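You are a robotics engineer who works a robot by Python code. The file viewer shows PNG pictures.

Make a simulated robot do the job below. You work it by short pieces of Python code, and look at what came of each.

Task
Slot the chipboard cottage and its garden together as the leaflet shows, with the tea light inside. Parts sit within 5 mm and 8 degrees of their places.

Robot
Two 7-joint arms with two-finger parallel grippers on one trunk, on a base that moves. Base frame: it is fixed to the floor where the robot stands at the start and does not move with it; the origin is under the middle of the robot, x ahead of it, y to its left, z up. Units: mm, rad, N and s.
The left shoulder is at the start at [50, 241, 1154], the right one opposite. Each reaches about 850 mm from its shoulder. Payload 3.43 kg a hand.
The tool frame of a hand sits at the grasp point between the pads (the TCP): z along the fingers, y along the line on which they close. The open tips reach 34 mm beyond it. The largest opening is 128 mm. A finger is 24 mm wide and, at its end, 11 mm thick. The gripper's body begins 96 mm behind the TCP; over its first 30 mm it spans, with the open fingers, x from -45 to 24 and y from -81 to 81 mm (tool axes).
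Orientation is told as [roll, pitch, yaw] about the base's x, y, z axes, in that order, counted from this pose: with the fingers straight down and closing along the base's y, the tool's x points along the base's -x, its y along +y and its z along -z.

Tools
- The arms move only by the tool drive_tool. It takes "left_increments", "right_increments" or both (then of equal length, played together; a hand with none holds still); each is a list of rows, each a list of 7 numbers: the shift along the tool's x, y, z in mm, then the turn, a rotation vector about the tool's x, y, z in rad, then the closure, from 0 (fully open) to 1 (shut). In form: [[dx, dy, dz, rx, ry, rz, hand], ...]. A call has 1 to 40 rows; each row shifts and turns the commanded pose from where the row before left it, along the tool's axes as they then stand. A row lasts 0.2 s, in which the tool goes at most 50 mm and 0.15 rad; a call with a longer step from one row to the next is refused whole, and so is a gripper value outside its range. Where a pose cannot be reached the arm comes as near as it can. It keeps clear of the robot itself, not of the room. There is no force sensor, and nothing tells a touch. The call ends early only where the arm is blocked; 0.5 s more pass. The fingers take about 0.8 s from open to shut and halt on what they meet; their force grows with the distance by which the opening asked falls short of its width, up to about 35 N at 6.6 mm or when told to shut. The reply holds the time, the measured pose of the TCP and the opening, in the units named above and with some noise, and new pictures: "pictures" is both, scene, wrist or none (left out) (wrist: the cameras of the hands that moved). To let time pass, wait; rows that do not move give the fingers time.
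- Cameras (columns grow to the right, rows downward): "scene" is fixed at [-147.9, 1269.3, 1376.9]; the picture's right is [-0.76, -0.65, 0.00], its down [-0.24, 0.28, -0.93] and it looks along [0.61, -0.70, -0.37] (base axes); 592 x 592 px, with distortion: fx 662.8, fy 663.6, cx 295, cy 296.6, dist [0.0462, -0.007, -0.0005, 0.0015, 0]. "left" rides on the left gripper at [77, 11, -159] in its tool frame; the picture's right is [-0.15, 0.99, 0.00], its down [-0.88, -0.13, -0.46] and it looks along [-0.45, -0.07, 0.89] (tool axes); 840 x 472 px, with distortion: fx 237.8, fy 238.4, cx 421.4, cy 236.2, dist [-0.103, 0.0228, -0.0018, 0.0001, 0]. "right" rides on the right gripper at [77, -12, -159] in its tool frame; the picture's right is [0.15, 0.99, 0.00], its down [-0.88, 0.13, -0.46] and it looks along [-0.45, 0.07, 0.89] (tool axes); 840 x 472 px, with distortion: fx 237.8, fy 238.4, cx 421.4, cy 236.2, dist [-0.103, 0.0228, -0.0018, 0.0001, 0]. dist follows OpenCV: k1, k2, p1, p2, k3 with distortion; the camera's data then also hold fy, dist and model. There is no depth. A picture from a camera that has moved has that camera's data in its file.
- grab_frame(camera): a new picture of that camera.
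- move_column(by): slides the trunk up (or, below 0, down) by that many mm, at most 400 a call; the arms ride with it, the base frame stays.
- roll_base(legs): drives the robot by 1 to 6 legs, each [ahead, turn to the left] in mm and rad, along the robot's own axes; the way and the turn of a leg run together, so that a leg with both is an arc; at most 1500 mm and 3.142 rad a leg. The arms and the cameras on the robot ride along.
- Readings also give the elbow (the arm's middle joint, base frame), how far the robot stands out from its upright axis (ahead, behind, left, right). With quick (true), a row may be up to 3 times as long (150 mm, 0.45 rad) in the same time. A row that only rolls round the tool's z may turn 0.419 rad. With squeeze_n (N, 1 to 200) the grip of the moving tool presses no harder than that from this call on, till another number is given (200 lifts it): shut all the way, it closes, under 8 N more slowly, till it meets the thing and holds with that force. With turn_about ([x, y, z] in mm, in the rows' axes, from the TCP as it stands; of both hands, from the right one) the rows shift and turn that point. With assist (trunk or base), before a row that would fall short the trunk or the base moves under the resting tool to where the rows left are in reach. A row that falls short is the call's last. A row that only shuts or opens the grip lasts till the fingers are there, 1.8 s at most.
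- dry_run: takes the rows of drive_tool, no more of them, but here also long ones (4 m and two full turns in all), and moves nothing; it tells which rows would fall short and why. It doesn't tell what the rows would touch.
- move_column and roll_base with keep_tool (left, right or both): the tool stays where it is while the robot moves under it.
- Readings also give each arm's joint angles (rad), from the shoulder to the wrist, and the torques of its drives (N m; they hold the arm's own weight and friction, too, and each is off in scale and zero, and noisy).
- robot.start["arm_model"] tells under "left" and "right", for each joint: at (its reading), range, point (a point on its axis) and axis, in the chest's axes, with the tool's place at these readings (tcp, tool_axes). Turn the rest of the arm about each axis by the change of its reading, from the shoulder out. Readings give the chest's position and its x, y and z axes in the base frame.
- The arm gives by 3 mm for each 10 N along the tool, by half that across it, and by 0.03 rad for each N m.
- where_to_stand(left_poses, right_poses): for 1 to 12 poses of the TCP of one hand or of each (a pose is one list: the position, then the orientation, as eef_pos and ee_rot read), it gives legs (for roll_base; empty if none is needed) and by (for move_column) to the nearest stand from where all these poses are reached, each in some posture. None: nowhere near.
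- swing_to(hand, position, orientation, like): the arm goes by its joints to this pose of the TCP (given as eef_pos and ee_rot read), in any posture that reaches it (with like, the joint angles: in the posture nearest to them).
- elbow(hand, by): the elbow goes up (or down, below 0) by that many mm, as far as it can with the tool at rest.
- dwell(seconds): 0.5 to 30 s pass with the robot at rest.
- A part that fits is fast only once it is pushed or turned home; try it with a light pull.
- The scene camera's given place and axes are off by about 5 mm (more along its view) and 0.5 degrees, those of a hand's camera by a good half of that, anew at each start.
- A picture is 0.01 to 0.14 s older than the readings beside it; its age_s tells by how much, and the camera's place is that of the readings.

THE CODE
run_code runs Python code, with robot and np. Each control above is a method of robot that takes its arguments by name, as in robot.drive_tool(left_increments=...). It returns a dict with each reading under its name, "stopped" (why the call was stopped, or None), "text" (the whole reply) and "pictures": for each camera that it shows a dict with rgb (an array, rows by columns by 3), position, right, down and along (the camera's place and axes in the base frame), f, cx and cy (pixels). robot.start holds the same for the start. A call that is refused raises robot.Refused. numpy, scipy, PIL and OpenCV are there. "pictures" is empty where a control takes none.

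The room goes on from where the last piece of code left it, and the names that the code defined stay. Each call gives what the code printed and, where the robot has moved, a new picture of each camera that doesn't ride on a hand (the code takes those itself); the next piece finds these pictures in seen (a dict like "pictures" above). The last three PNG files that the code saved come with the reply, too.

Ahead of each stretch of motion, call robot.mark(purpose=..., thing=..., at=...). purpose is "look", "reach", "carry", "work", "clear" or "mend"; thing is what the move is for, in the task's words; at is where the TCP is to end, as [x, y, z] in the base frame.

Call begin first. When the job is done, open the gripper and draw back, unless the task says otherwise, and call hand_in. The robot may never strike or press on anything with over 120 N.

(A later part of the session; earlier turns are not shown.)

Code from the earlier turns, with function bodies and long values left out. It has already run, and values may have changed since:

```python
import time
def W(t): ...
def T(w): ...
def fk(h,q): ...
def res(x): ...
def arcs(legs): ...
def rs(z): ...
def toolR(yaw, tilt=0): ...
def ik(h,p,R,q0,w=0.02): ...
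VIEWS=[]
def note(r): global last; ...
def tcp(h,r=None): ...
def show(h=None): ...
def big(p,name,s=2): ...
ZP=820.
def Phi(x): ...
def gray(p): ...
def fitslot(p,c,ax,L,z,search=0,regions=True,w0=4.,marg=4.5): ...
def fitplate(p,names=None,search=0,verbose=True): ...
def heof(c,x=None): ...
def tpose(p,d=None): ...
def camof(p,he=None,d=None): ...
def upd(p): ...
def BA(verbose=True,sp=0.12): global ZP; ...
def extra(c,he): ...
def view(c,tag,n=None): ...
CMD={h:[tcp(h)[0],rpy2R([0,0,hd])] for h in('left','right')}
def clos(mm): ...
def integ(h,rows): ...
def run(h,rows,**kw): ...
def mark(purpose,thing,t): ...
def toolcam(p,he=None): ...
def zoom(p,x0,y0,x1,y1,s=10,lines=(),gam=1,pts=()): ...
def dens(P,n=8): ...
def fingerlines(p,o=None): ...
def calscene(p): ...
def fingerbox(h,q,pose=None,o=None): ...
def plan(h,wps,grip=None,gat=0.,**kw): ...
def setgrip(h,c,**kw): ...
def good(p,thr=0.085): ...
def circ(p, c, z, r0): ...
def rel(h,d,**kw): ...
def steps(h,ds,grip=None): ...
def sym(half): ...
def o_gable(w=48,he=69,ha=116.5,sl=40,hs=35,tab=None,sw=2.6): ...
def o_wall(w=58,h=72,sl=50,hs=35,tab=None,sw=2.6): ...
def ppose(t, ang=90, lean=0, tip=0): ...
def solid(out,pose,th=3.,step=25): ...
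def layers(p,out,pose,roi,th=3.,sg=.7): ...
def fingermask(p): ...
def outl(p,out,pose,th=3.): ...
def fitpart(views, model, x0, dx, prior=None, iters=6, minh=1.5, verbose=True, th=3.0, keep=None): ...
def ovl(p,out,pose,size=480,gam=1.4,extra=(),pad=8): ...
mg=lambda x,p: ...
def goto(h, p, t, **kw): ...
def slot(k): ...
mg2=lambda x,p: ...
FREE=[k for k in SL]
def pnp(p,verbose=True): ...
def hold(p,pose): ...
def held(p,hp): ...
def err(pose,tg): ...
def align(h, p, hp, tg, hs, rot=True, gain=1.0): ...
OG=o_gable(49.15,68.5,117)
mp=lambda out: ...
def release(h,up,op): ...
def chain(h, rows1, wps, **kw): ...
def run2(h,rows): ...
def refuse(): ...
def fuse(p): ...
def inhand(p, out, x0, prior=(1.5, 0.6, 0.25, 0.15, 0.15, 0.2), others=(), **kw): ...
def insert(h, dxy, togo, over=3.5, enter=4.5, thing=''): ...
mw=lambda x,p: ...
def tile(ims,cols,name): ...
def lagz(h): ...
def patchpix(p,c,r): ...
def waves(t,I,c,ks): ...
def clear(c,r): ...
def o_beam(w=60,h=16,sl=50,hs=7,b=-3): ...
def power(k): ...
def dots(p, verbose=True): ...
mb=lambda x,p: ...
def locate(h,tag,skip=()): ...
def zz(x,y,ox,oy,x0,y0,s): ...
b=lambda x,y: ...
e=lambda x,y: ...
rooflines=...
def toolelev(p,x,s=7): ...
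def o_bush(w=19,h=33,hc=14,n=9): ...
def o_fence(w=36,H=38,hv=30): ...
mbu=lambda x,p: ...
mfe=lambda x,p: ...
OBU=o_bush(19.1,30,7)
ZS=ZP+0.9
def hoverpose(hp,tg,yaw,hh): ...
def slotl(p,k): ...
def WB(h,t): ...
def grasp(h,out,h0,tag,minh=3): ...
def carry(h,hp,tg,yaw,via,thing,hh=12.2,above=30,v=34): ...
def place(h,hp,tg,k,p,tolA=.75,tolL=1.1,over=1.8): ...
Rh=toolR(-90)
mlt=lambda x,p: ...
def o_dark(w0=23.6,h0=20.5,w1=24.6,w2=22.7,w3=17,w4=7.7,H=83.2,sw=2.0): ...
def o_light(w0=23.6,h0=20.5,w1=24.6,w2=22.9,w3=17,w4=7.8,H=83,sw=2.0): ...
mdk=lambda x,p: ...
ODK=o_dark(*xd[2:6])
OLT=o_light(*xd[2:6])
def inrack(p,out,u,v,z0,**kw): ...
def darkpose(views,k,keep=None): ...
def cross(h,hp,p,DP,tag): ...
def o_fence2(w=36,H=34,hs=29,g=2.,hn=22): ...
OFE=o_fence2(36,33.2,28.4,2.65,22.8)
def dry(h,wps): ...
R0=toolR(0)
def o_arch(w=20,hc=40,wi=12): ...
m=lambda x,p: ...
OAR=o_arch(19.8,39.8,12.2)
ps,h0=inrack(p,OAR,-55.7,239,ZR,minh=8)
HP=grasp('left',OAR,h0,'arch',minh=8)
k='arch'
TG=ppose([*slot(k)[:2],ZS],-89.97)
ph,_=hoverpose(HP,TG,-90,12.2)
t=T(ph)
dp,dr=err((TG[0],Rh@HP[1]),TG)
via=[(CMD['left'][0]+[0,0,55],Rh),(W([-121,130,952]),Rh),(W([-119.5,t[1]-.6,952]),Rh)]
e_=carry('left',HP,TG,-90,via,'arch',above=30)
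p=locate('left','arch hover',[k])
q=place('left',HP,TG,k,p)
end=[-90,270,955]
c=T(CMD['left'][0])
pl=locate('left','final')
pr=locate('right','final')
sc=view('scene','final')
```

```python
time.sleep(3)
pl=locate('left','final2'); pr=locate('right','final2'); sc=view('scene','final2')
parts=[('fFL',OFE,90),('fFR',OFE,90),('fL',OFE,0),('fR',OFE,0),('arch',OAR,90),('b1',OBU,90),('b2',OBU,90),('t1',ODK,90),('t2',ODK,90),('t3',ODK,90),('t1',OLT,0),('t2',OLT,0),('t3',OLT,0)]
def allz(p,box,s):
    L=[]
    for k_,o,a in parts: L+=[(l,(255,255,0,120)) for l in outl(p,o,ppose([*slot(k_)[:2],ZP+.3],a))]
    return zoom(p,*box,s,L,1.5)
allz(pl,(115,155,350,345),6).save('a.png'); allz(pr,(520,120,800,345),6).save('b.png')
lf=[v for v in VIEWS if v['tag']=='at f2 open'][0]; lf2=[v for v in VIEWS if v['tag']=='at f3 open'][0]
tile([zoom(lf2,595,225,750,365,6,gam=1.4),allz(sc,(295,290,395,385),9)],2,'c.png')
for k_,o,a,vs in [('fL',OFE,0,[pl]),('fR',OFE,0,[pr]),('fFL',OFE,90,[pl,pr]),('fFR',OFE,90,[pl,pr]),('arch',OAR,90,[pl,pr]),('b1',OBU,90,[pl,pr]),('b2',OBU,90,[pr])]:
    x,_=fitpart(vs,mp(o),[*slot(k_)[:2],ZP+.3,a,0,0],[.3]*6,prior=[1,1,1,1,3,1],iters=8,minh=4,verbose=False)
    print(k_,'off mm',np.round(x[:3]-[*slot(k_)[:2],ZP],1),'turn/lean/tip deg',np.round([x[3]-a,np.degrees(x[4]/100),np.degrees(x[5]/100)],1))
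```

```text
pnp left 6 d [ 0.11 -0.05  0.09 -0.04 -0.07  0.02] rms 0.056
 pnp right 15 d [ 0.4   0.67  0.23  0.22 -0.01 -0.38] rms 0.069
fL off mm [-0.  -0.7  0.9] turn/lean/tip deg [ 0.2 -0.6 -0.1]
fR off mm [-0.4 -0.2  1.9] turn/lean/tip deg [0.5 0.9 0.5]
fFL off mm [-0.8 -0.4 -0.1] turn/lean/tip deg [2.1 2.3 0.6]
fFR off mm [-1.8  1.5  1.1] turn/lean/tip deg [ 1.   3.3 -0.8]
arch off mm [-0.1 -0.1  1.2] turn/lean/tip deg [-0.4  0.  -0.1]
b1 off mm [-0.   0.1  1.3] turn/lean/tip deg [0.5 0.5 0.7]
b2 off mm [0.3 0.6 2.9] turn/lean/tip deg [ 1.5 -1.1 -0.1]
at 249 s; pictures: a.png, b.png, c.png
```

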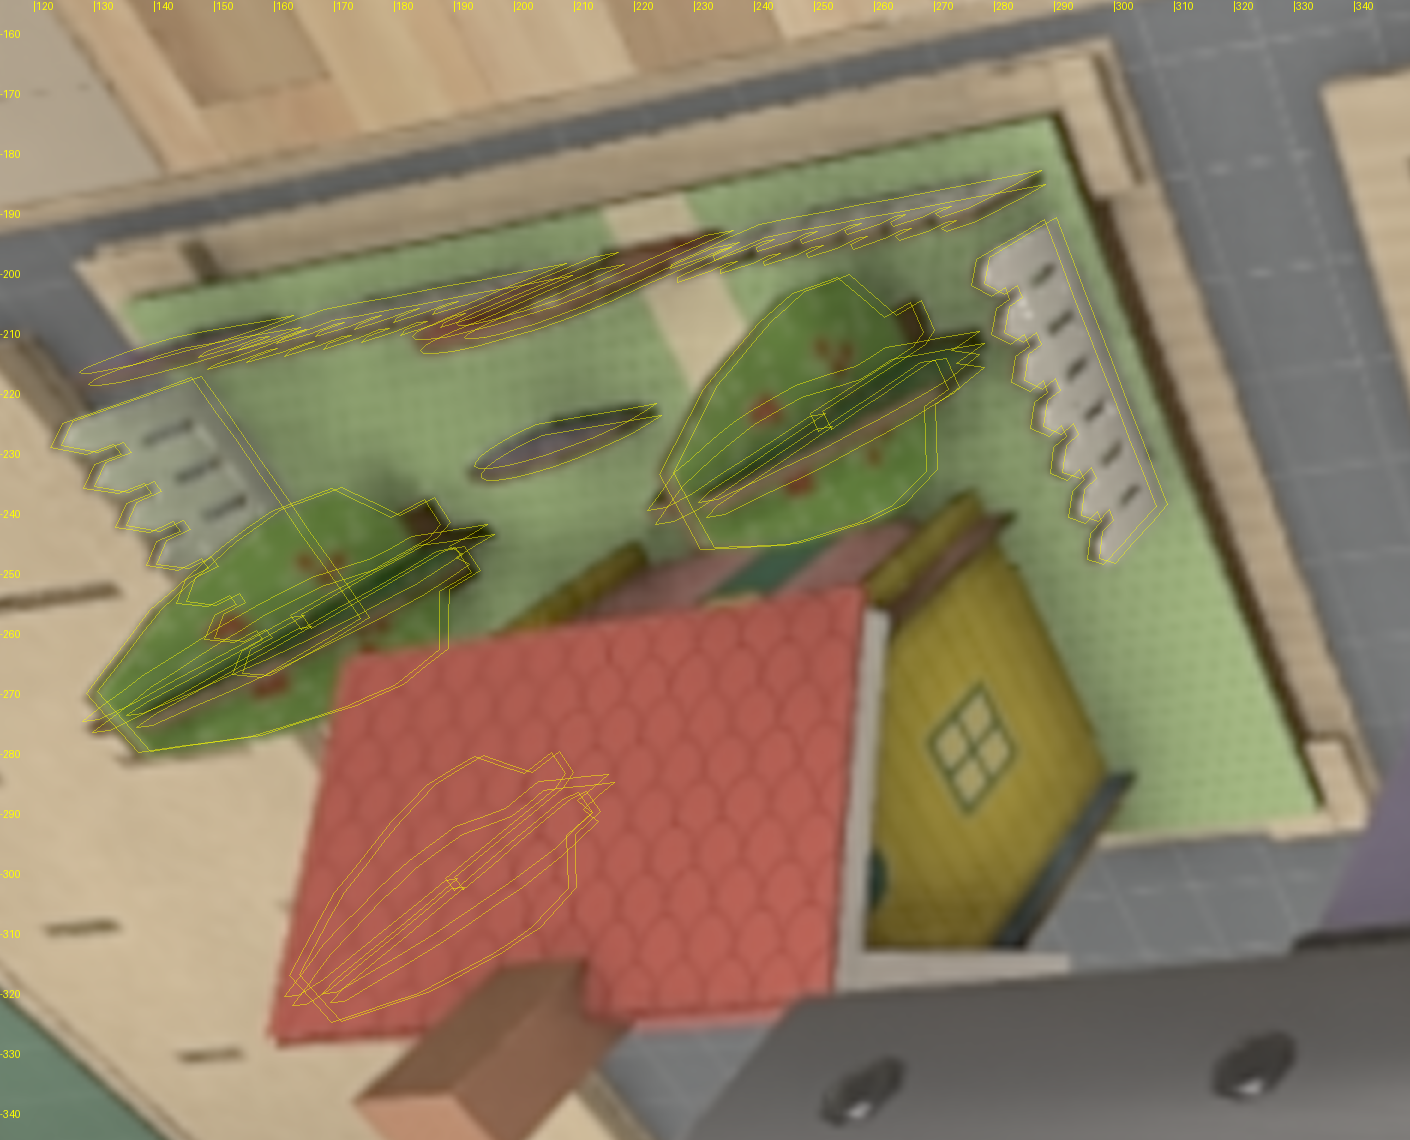

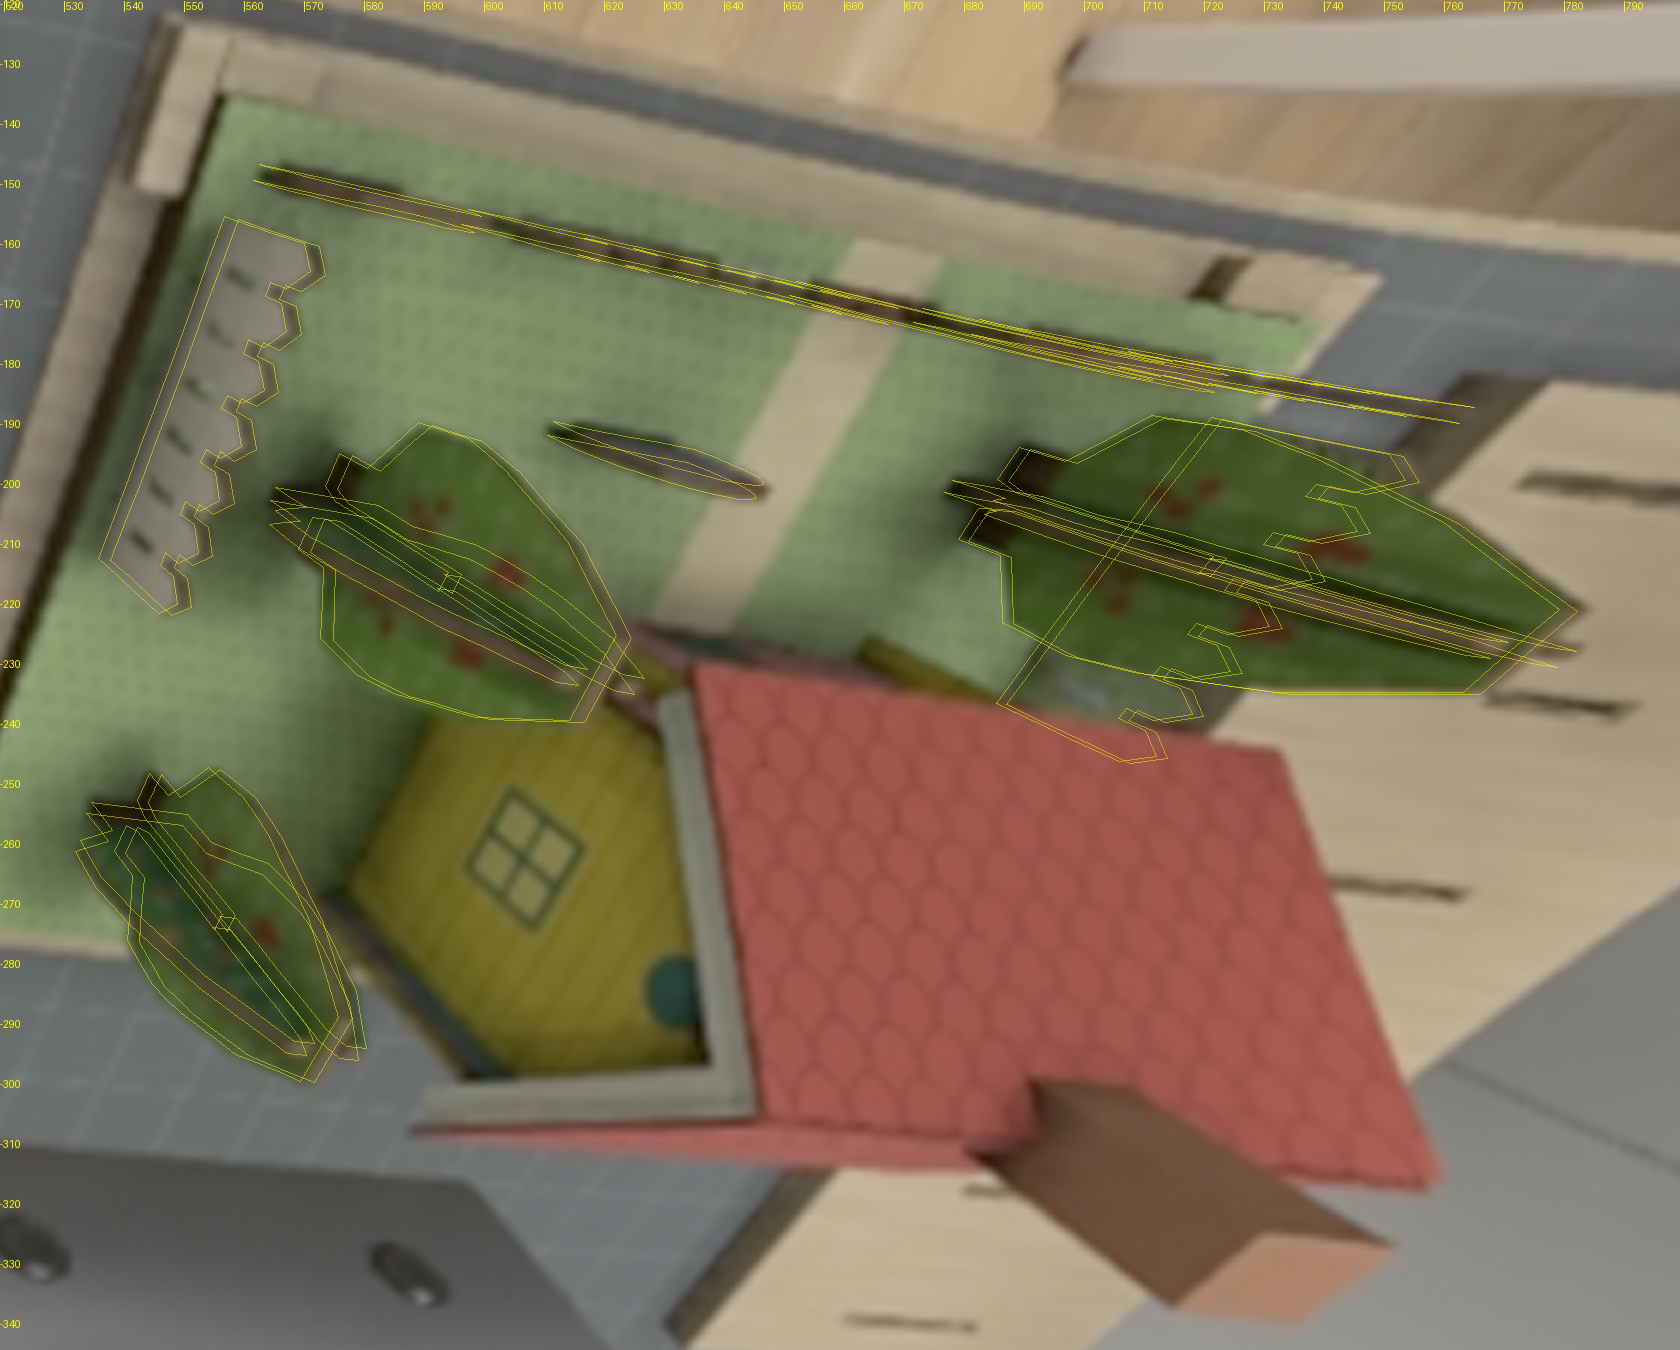

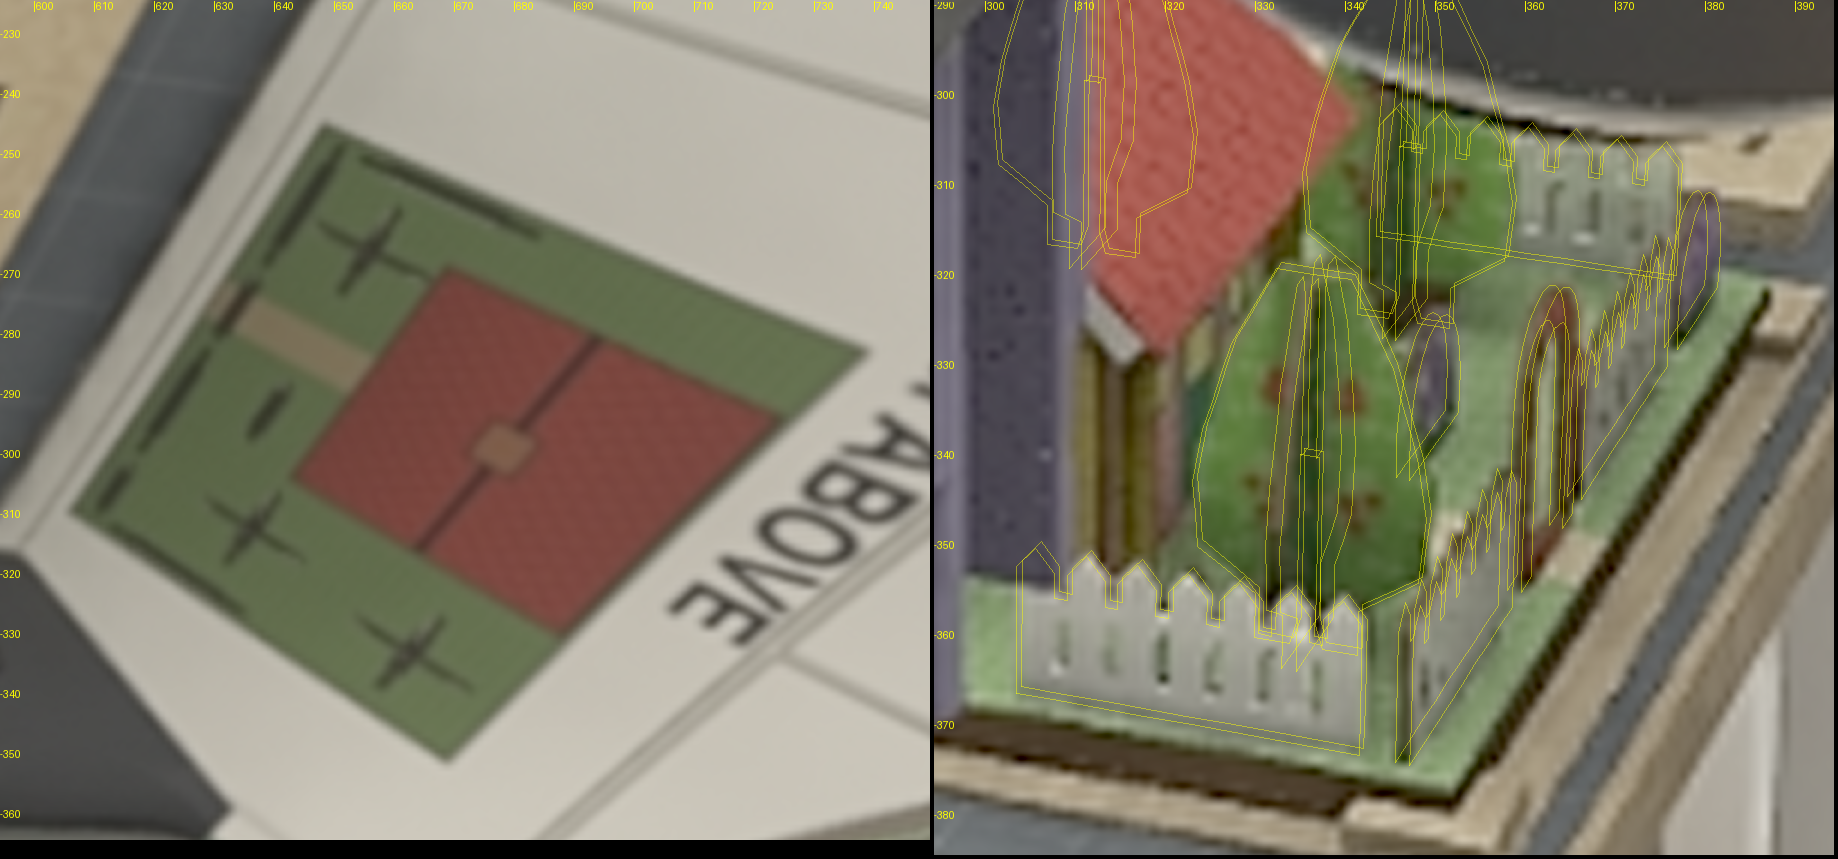

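```python
def housez(p,box,s):
    L=[(l,(255,255,0,150)) for l in rooflines(p,np.array([0,-1,936.]))]
    for k_ in('gL','gR'): L+=[(l,(0,255,255,110)) for l in outl(p,OG,ppose([*slot(k_)[:2],ZS],0))]
    return zoom(p,*box,s,L,1.5)
tile([housez(pl,(145,225,320,360),5),housez(pr,(565,210,775,350),5)],2,'a.png')
show('left'); show('right')
```

```text
left T [-88.92 271.03 956.  ] rpy [-0.11  0.17  0.2 ] open 40.5 q [ 2.06  1.34 -1.93  2.4   1.74 -1.58  1.03] tq [ 5.12 -2.26  4.84 -1.64 -0.24 -0.19 -0.14]
t 249.1 stopped None
right T [ -46.49 -298.19  934.3 ] rpy [-0.06 -0.4  -0.03] open 40.0 q [ 1.74  1.23 -1.68  2.28 -1.5   1.57 -2.08] tq [ 7.01 -1.87  6.42 -0.03  0.08 -0.18 -0.02]
t 249.1 stopped None
at 249 s; pictures: a.png
```

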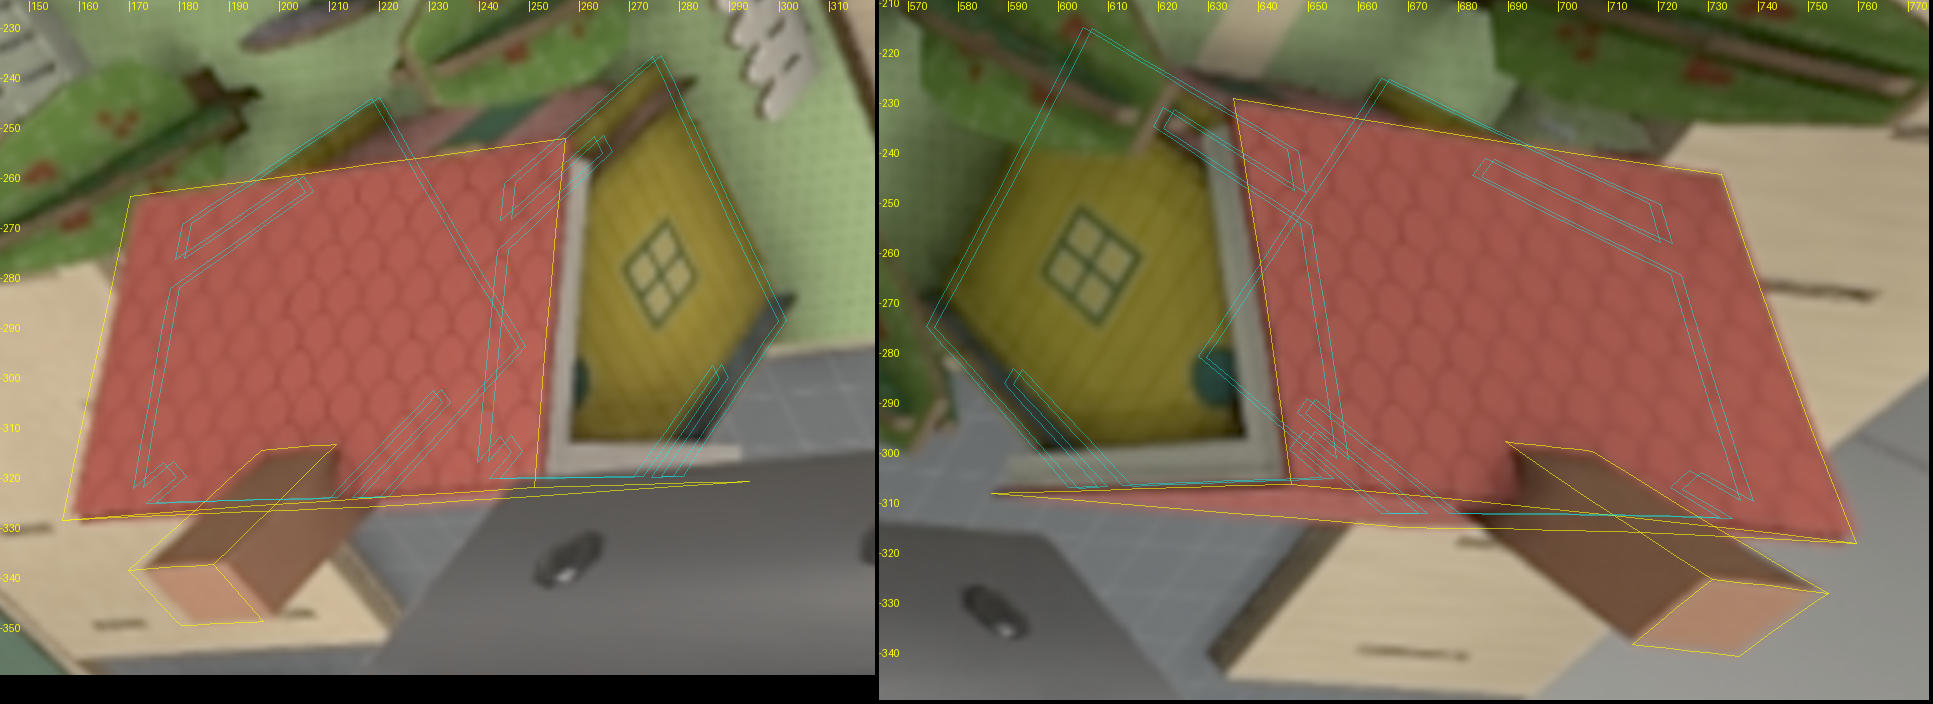

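Request:
hand_in()

```text
Handed in.
```

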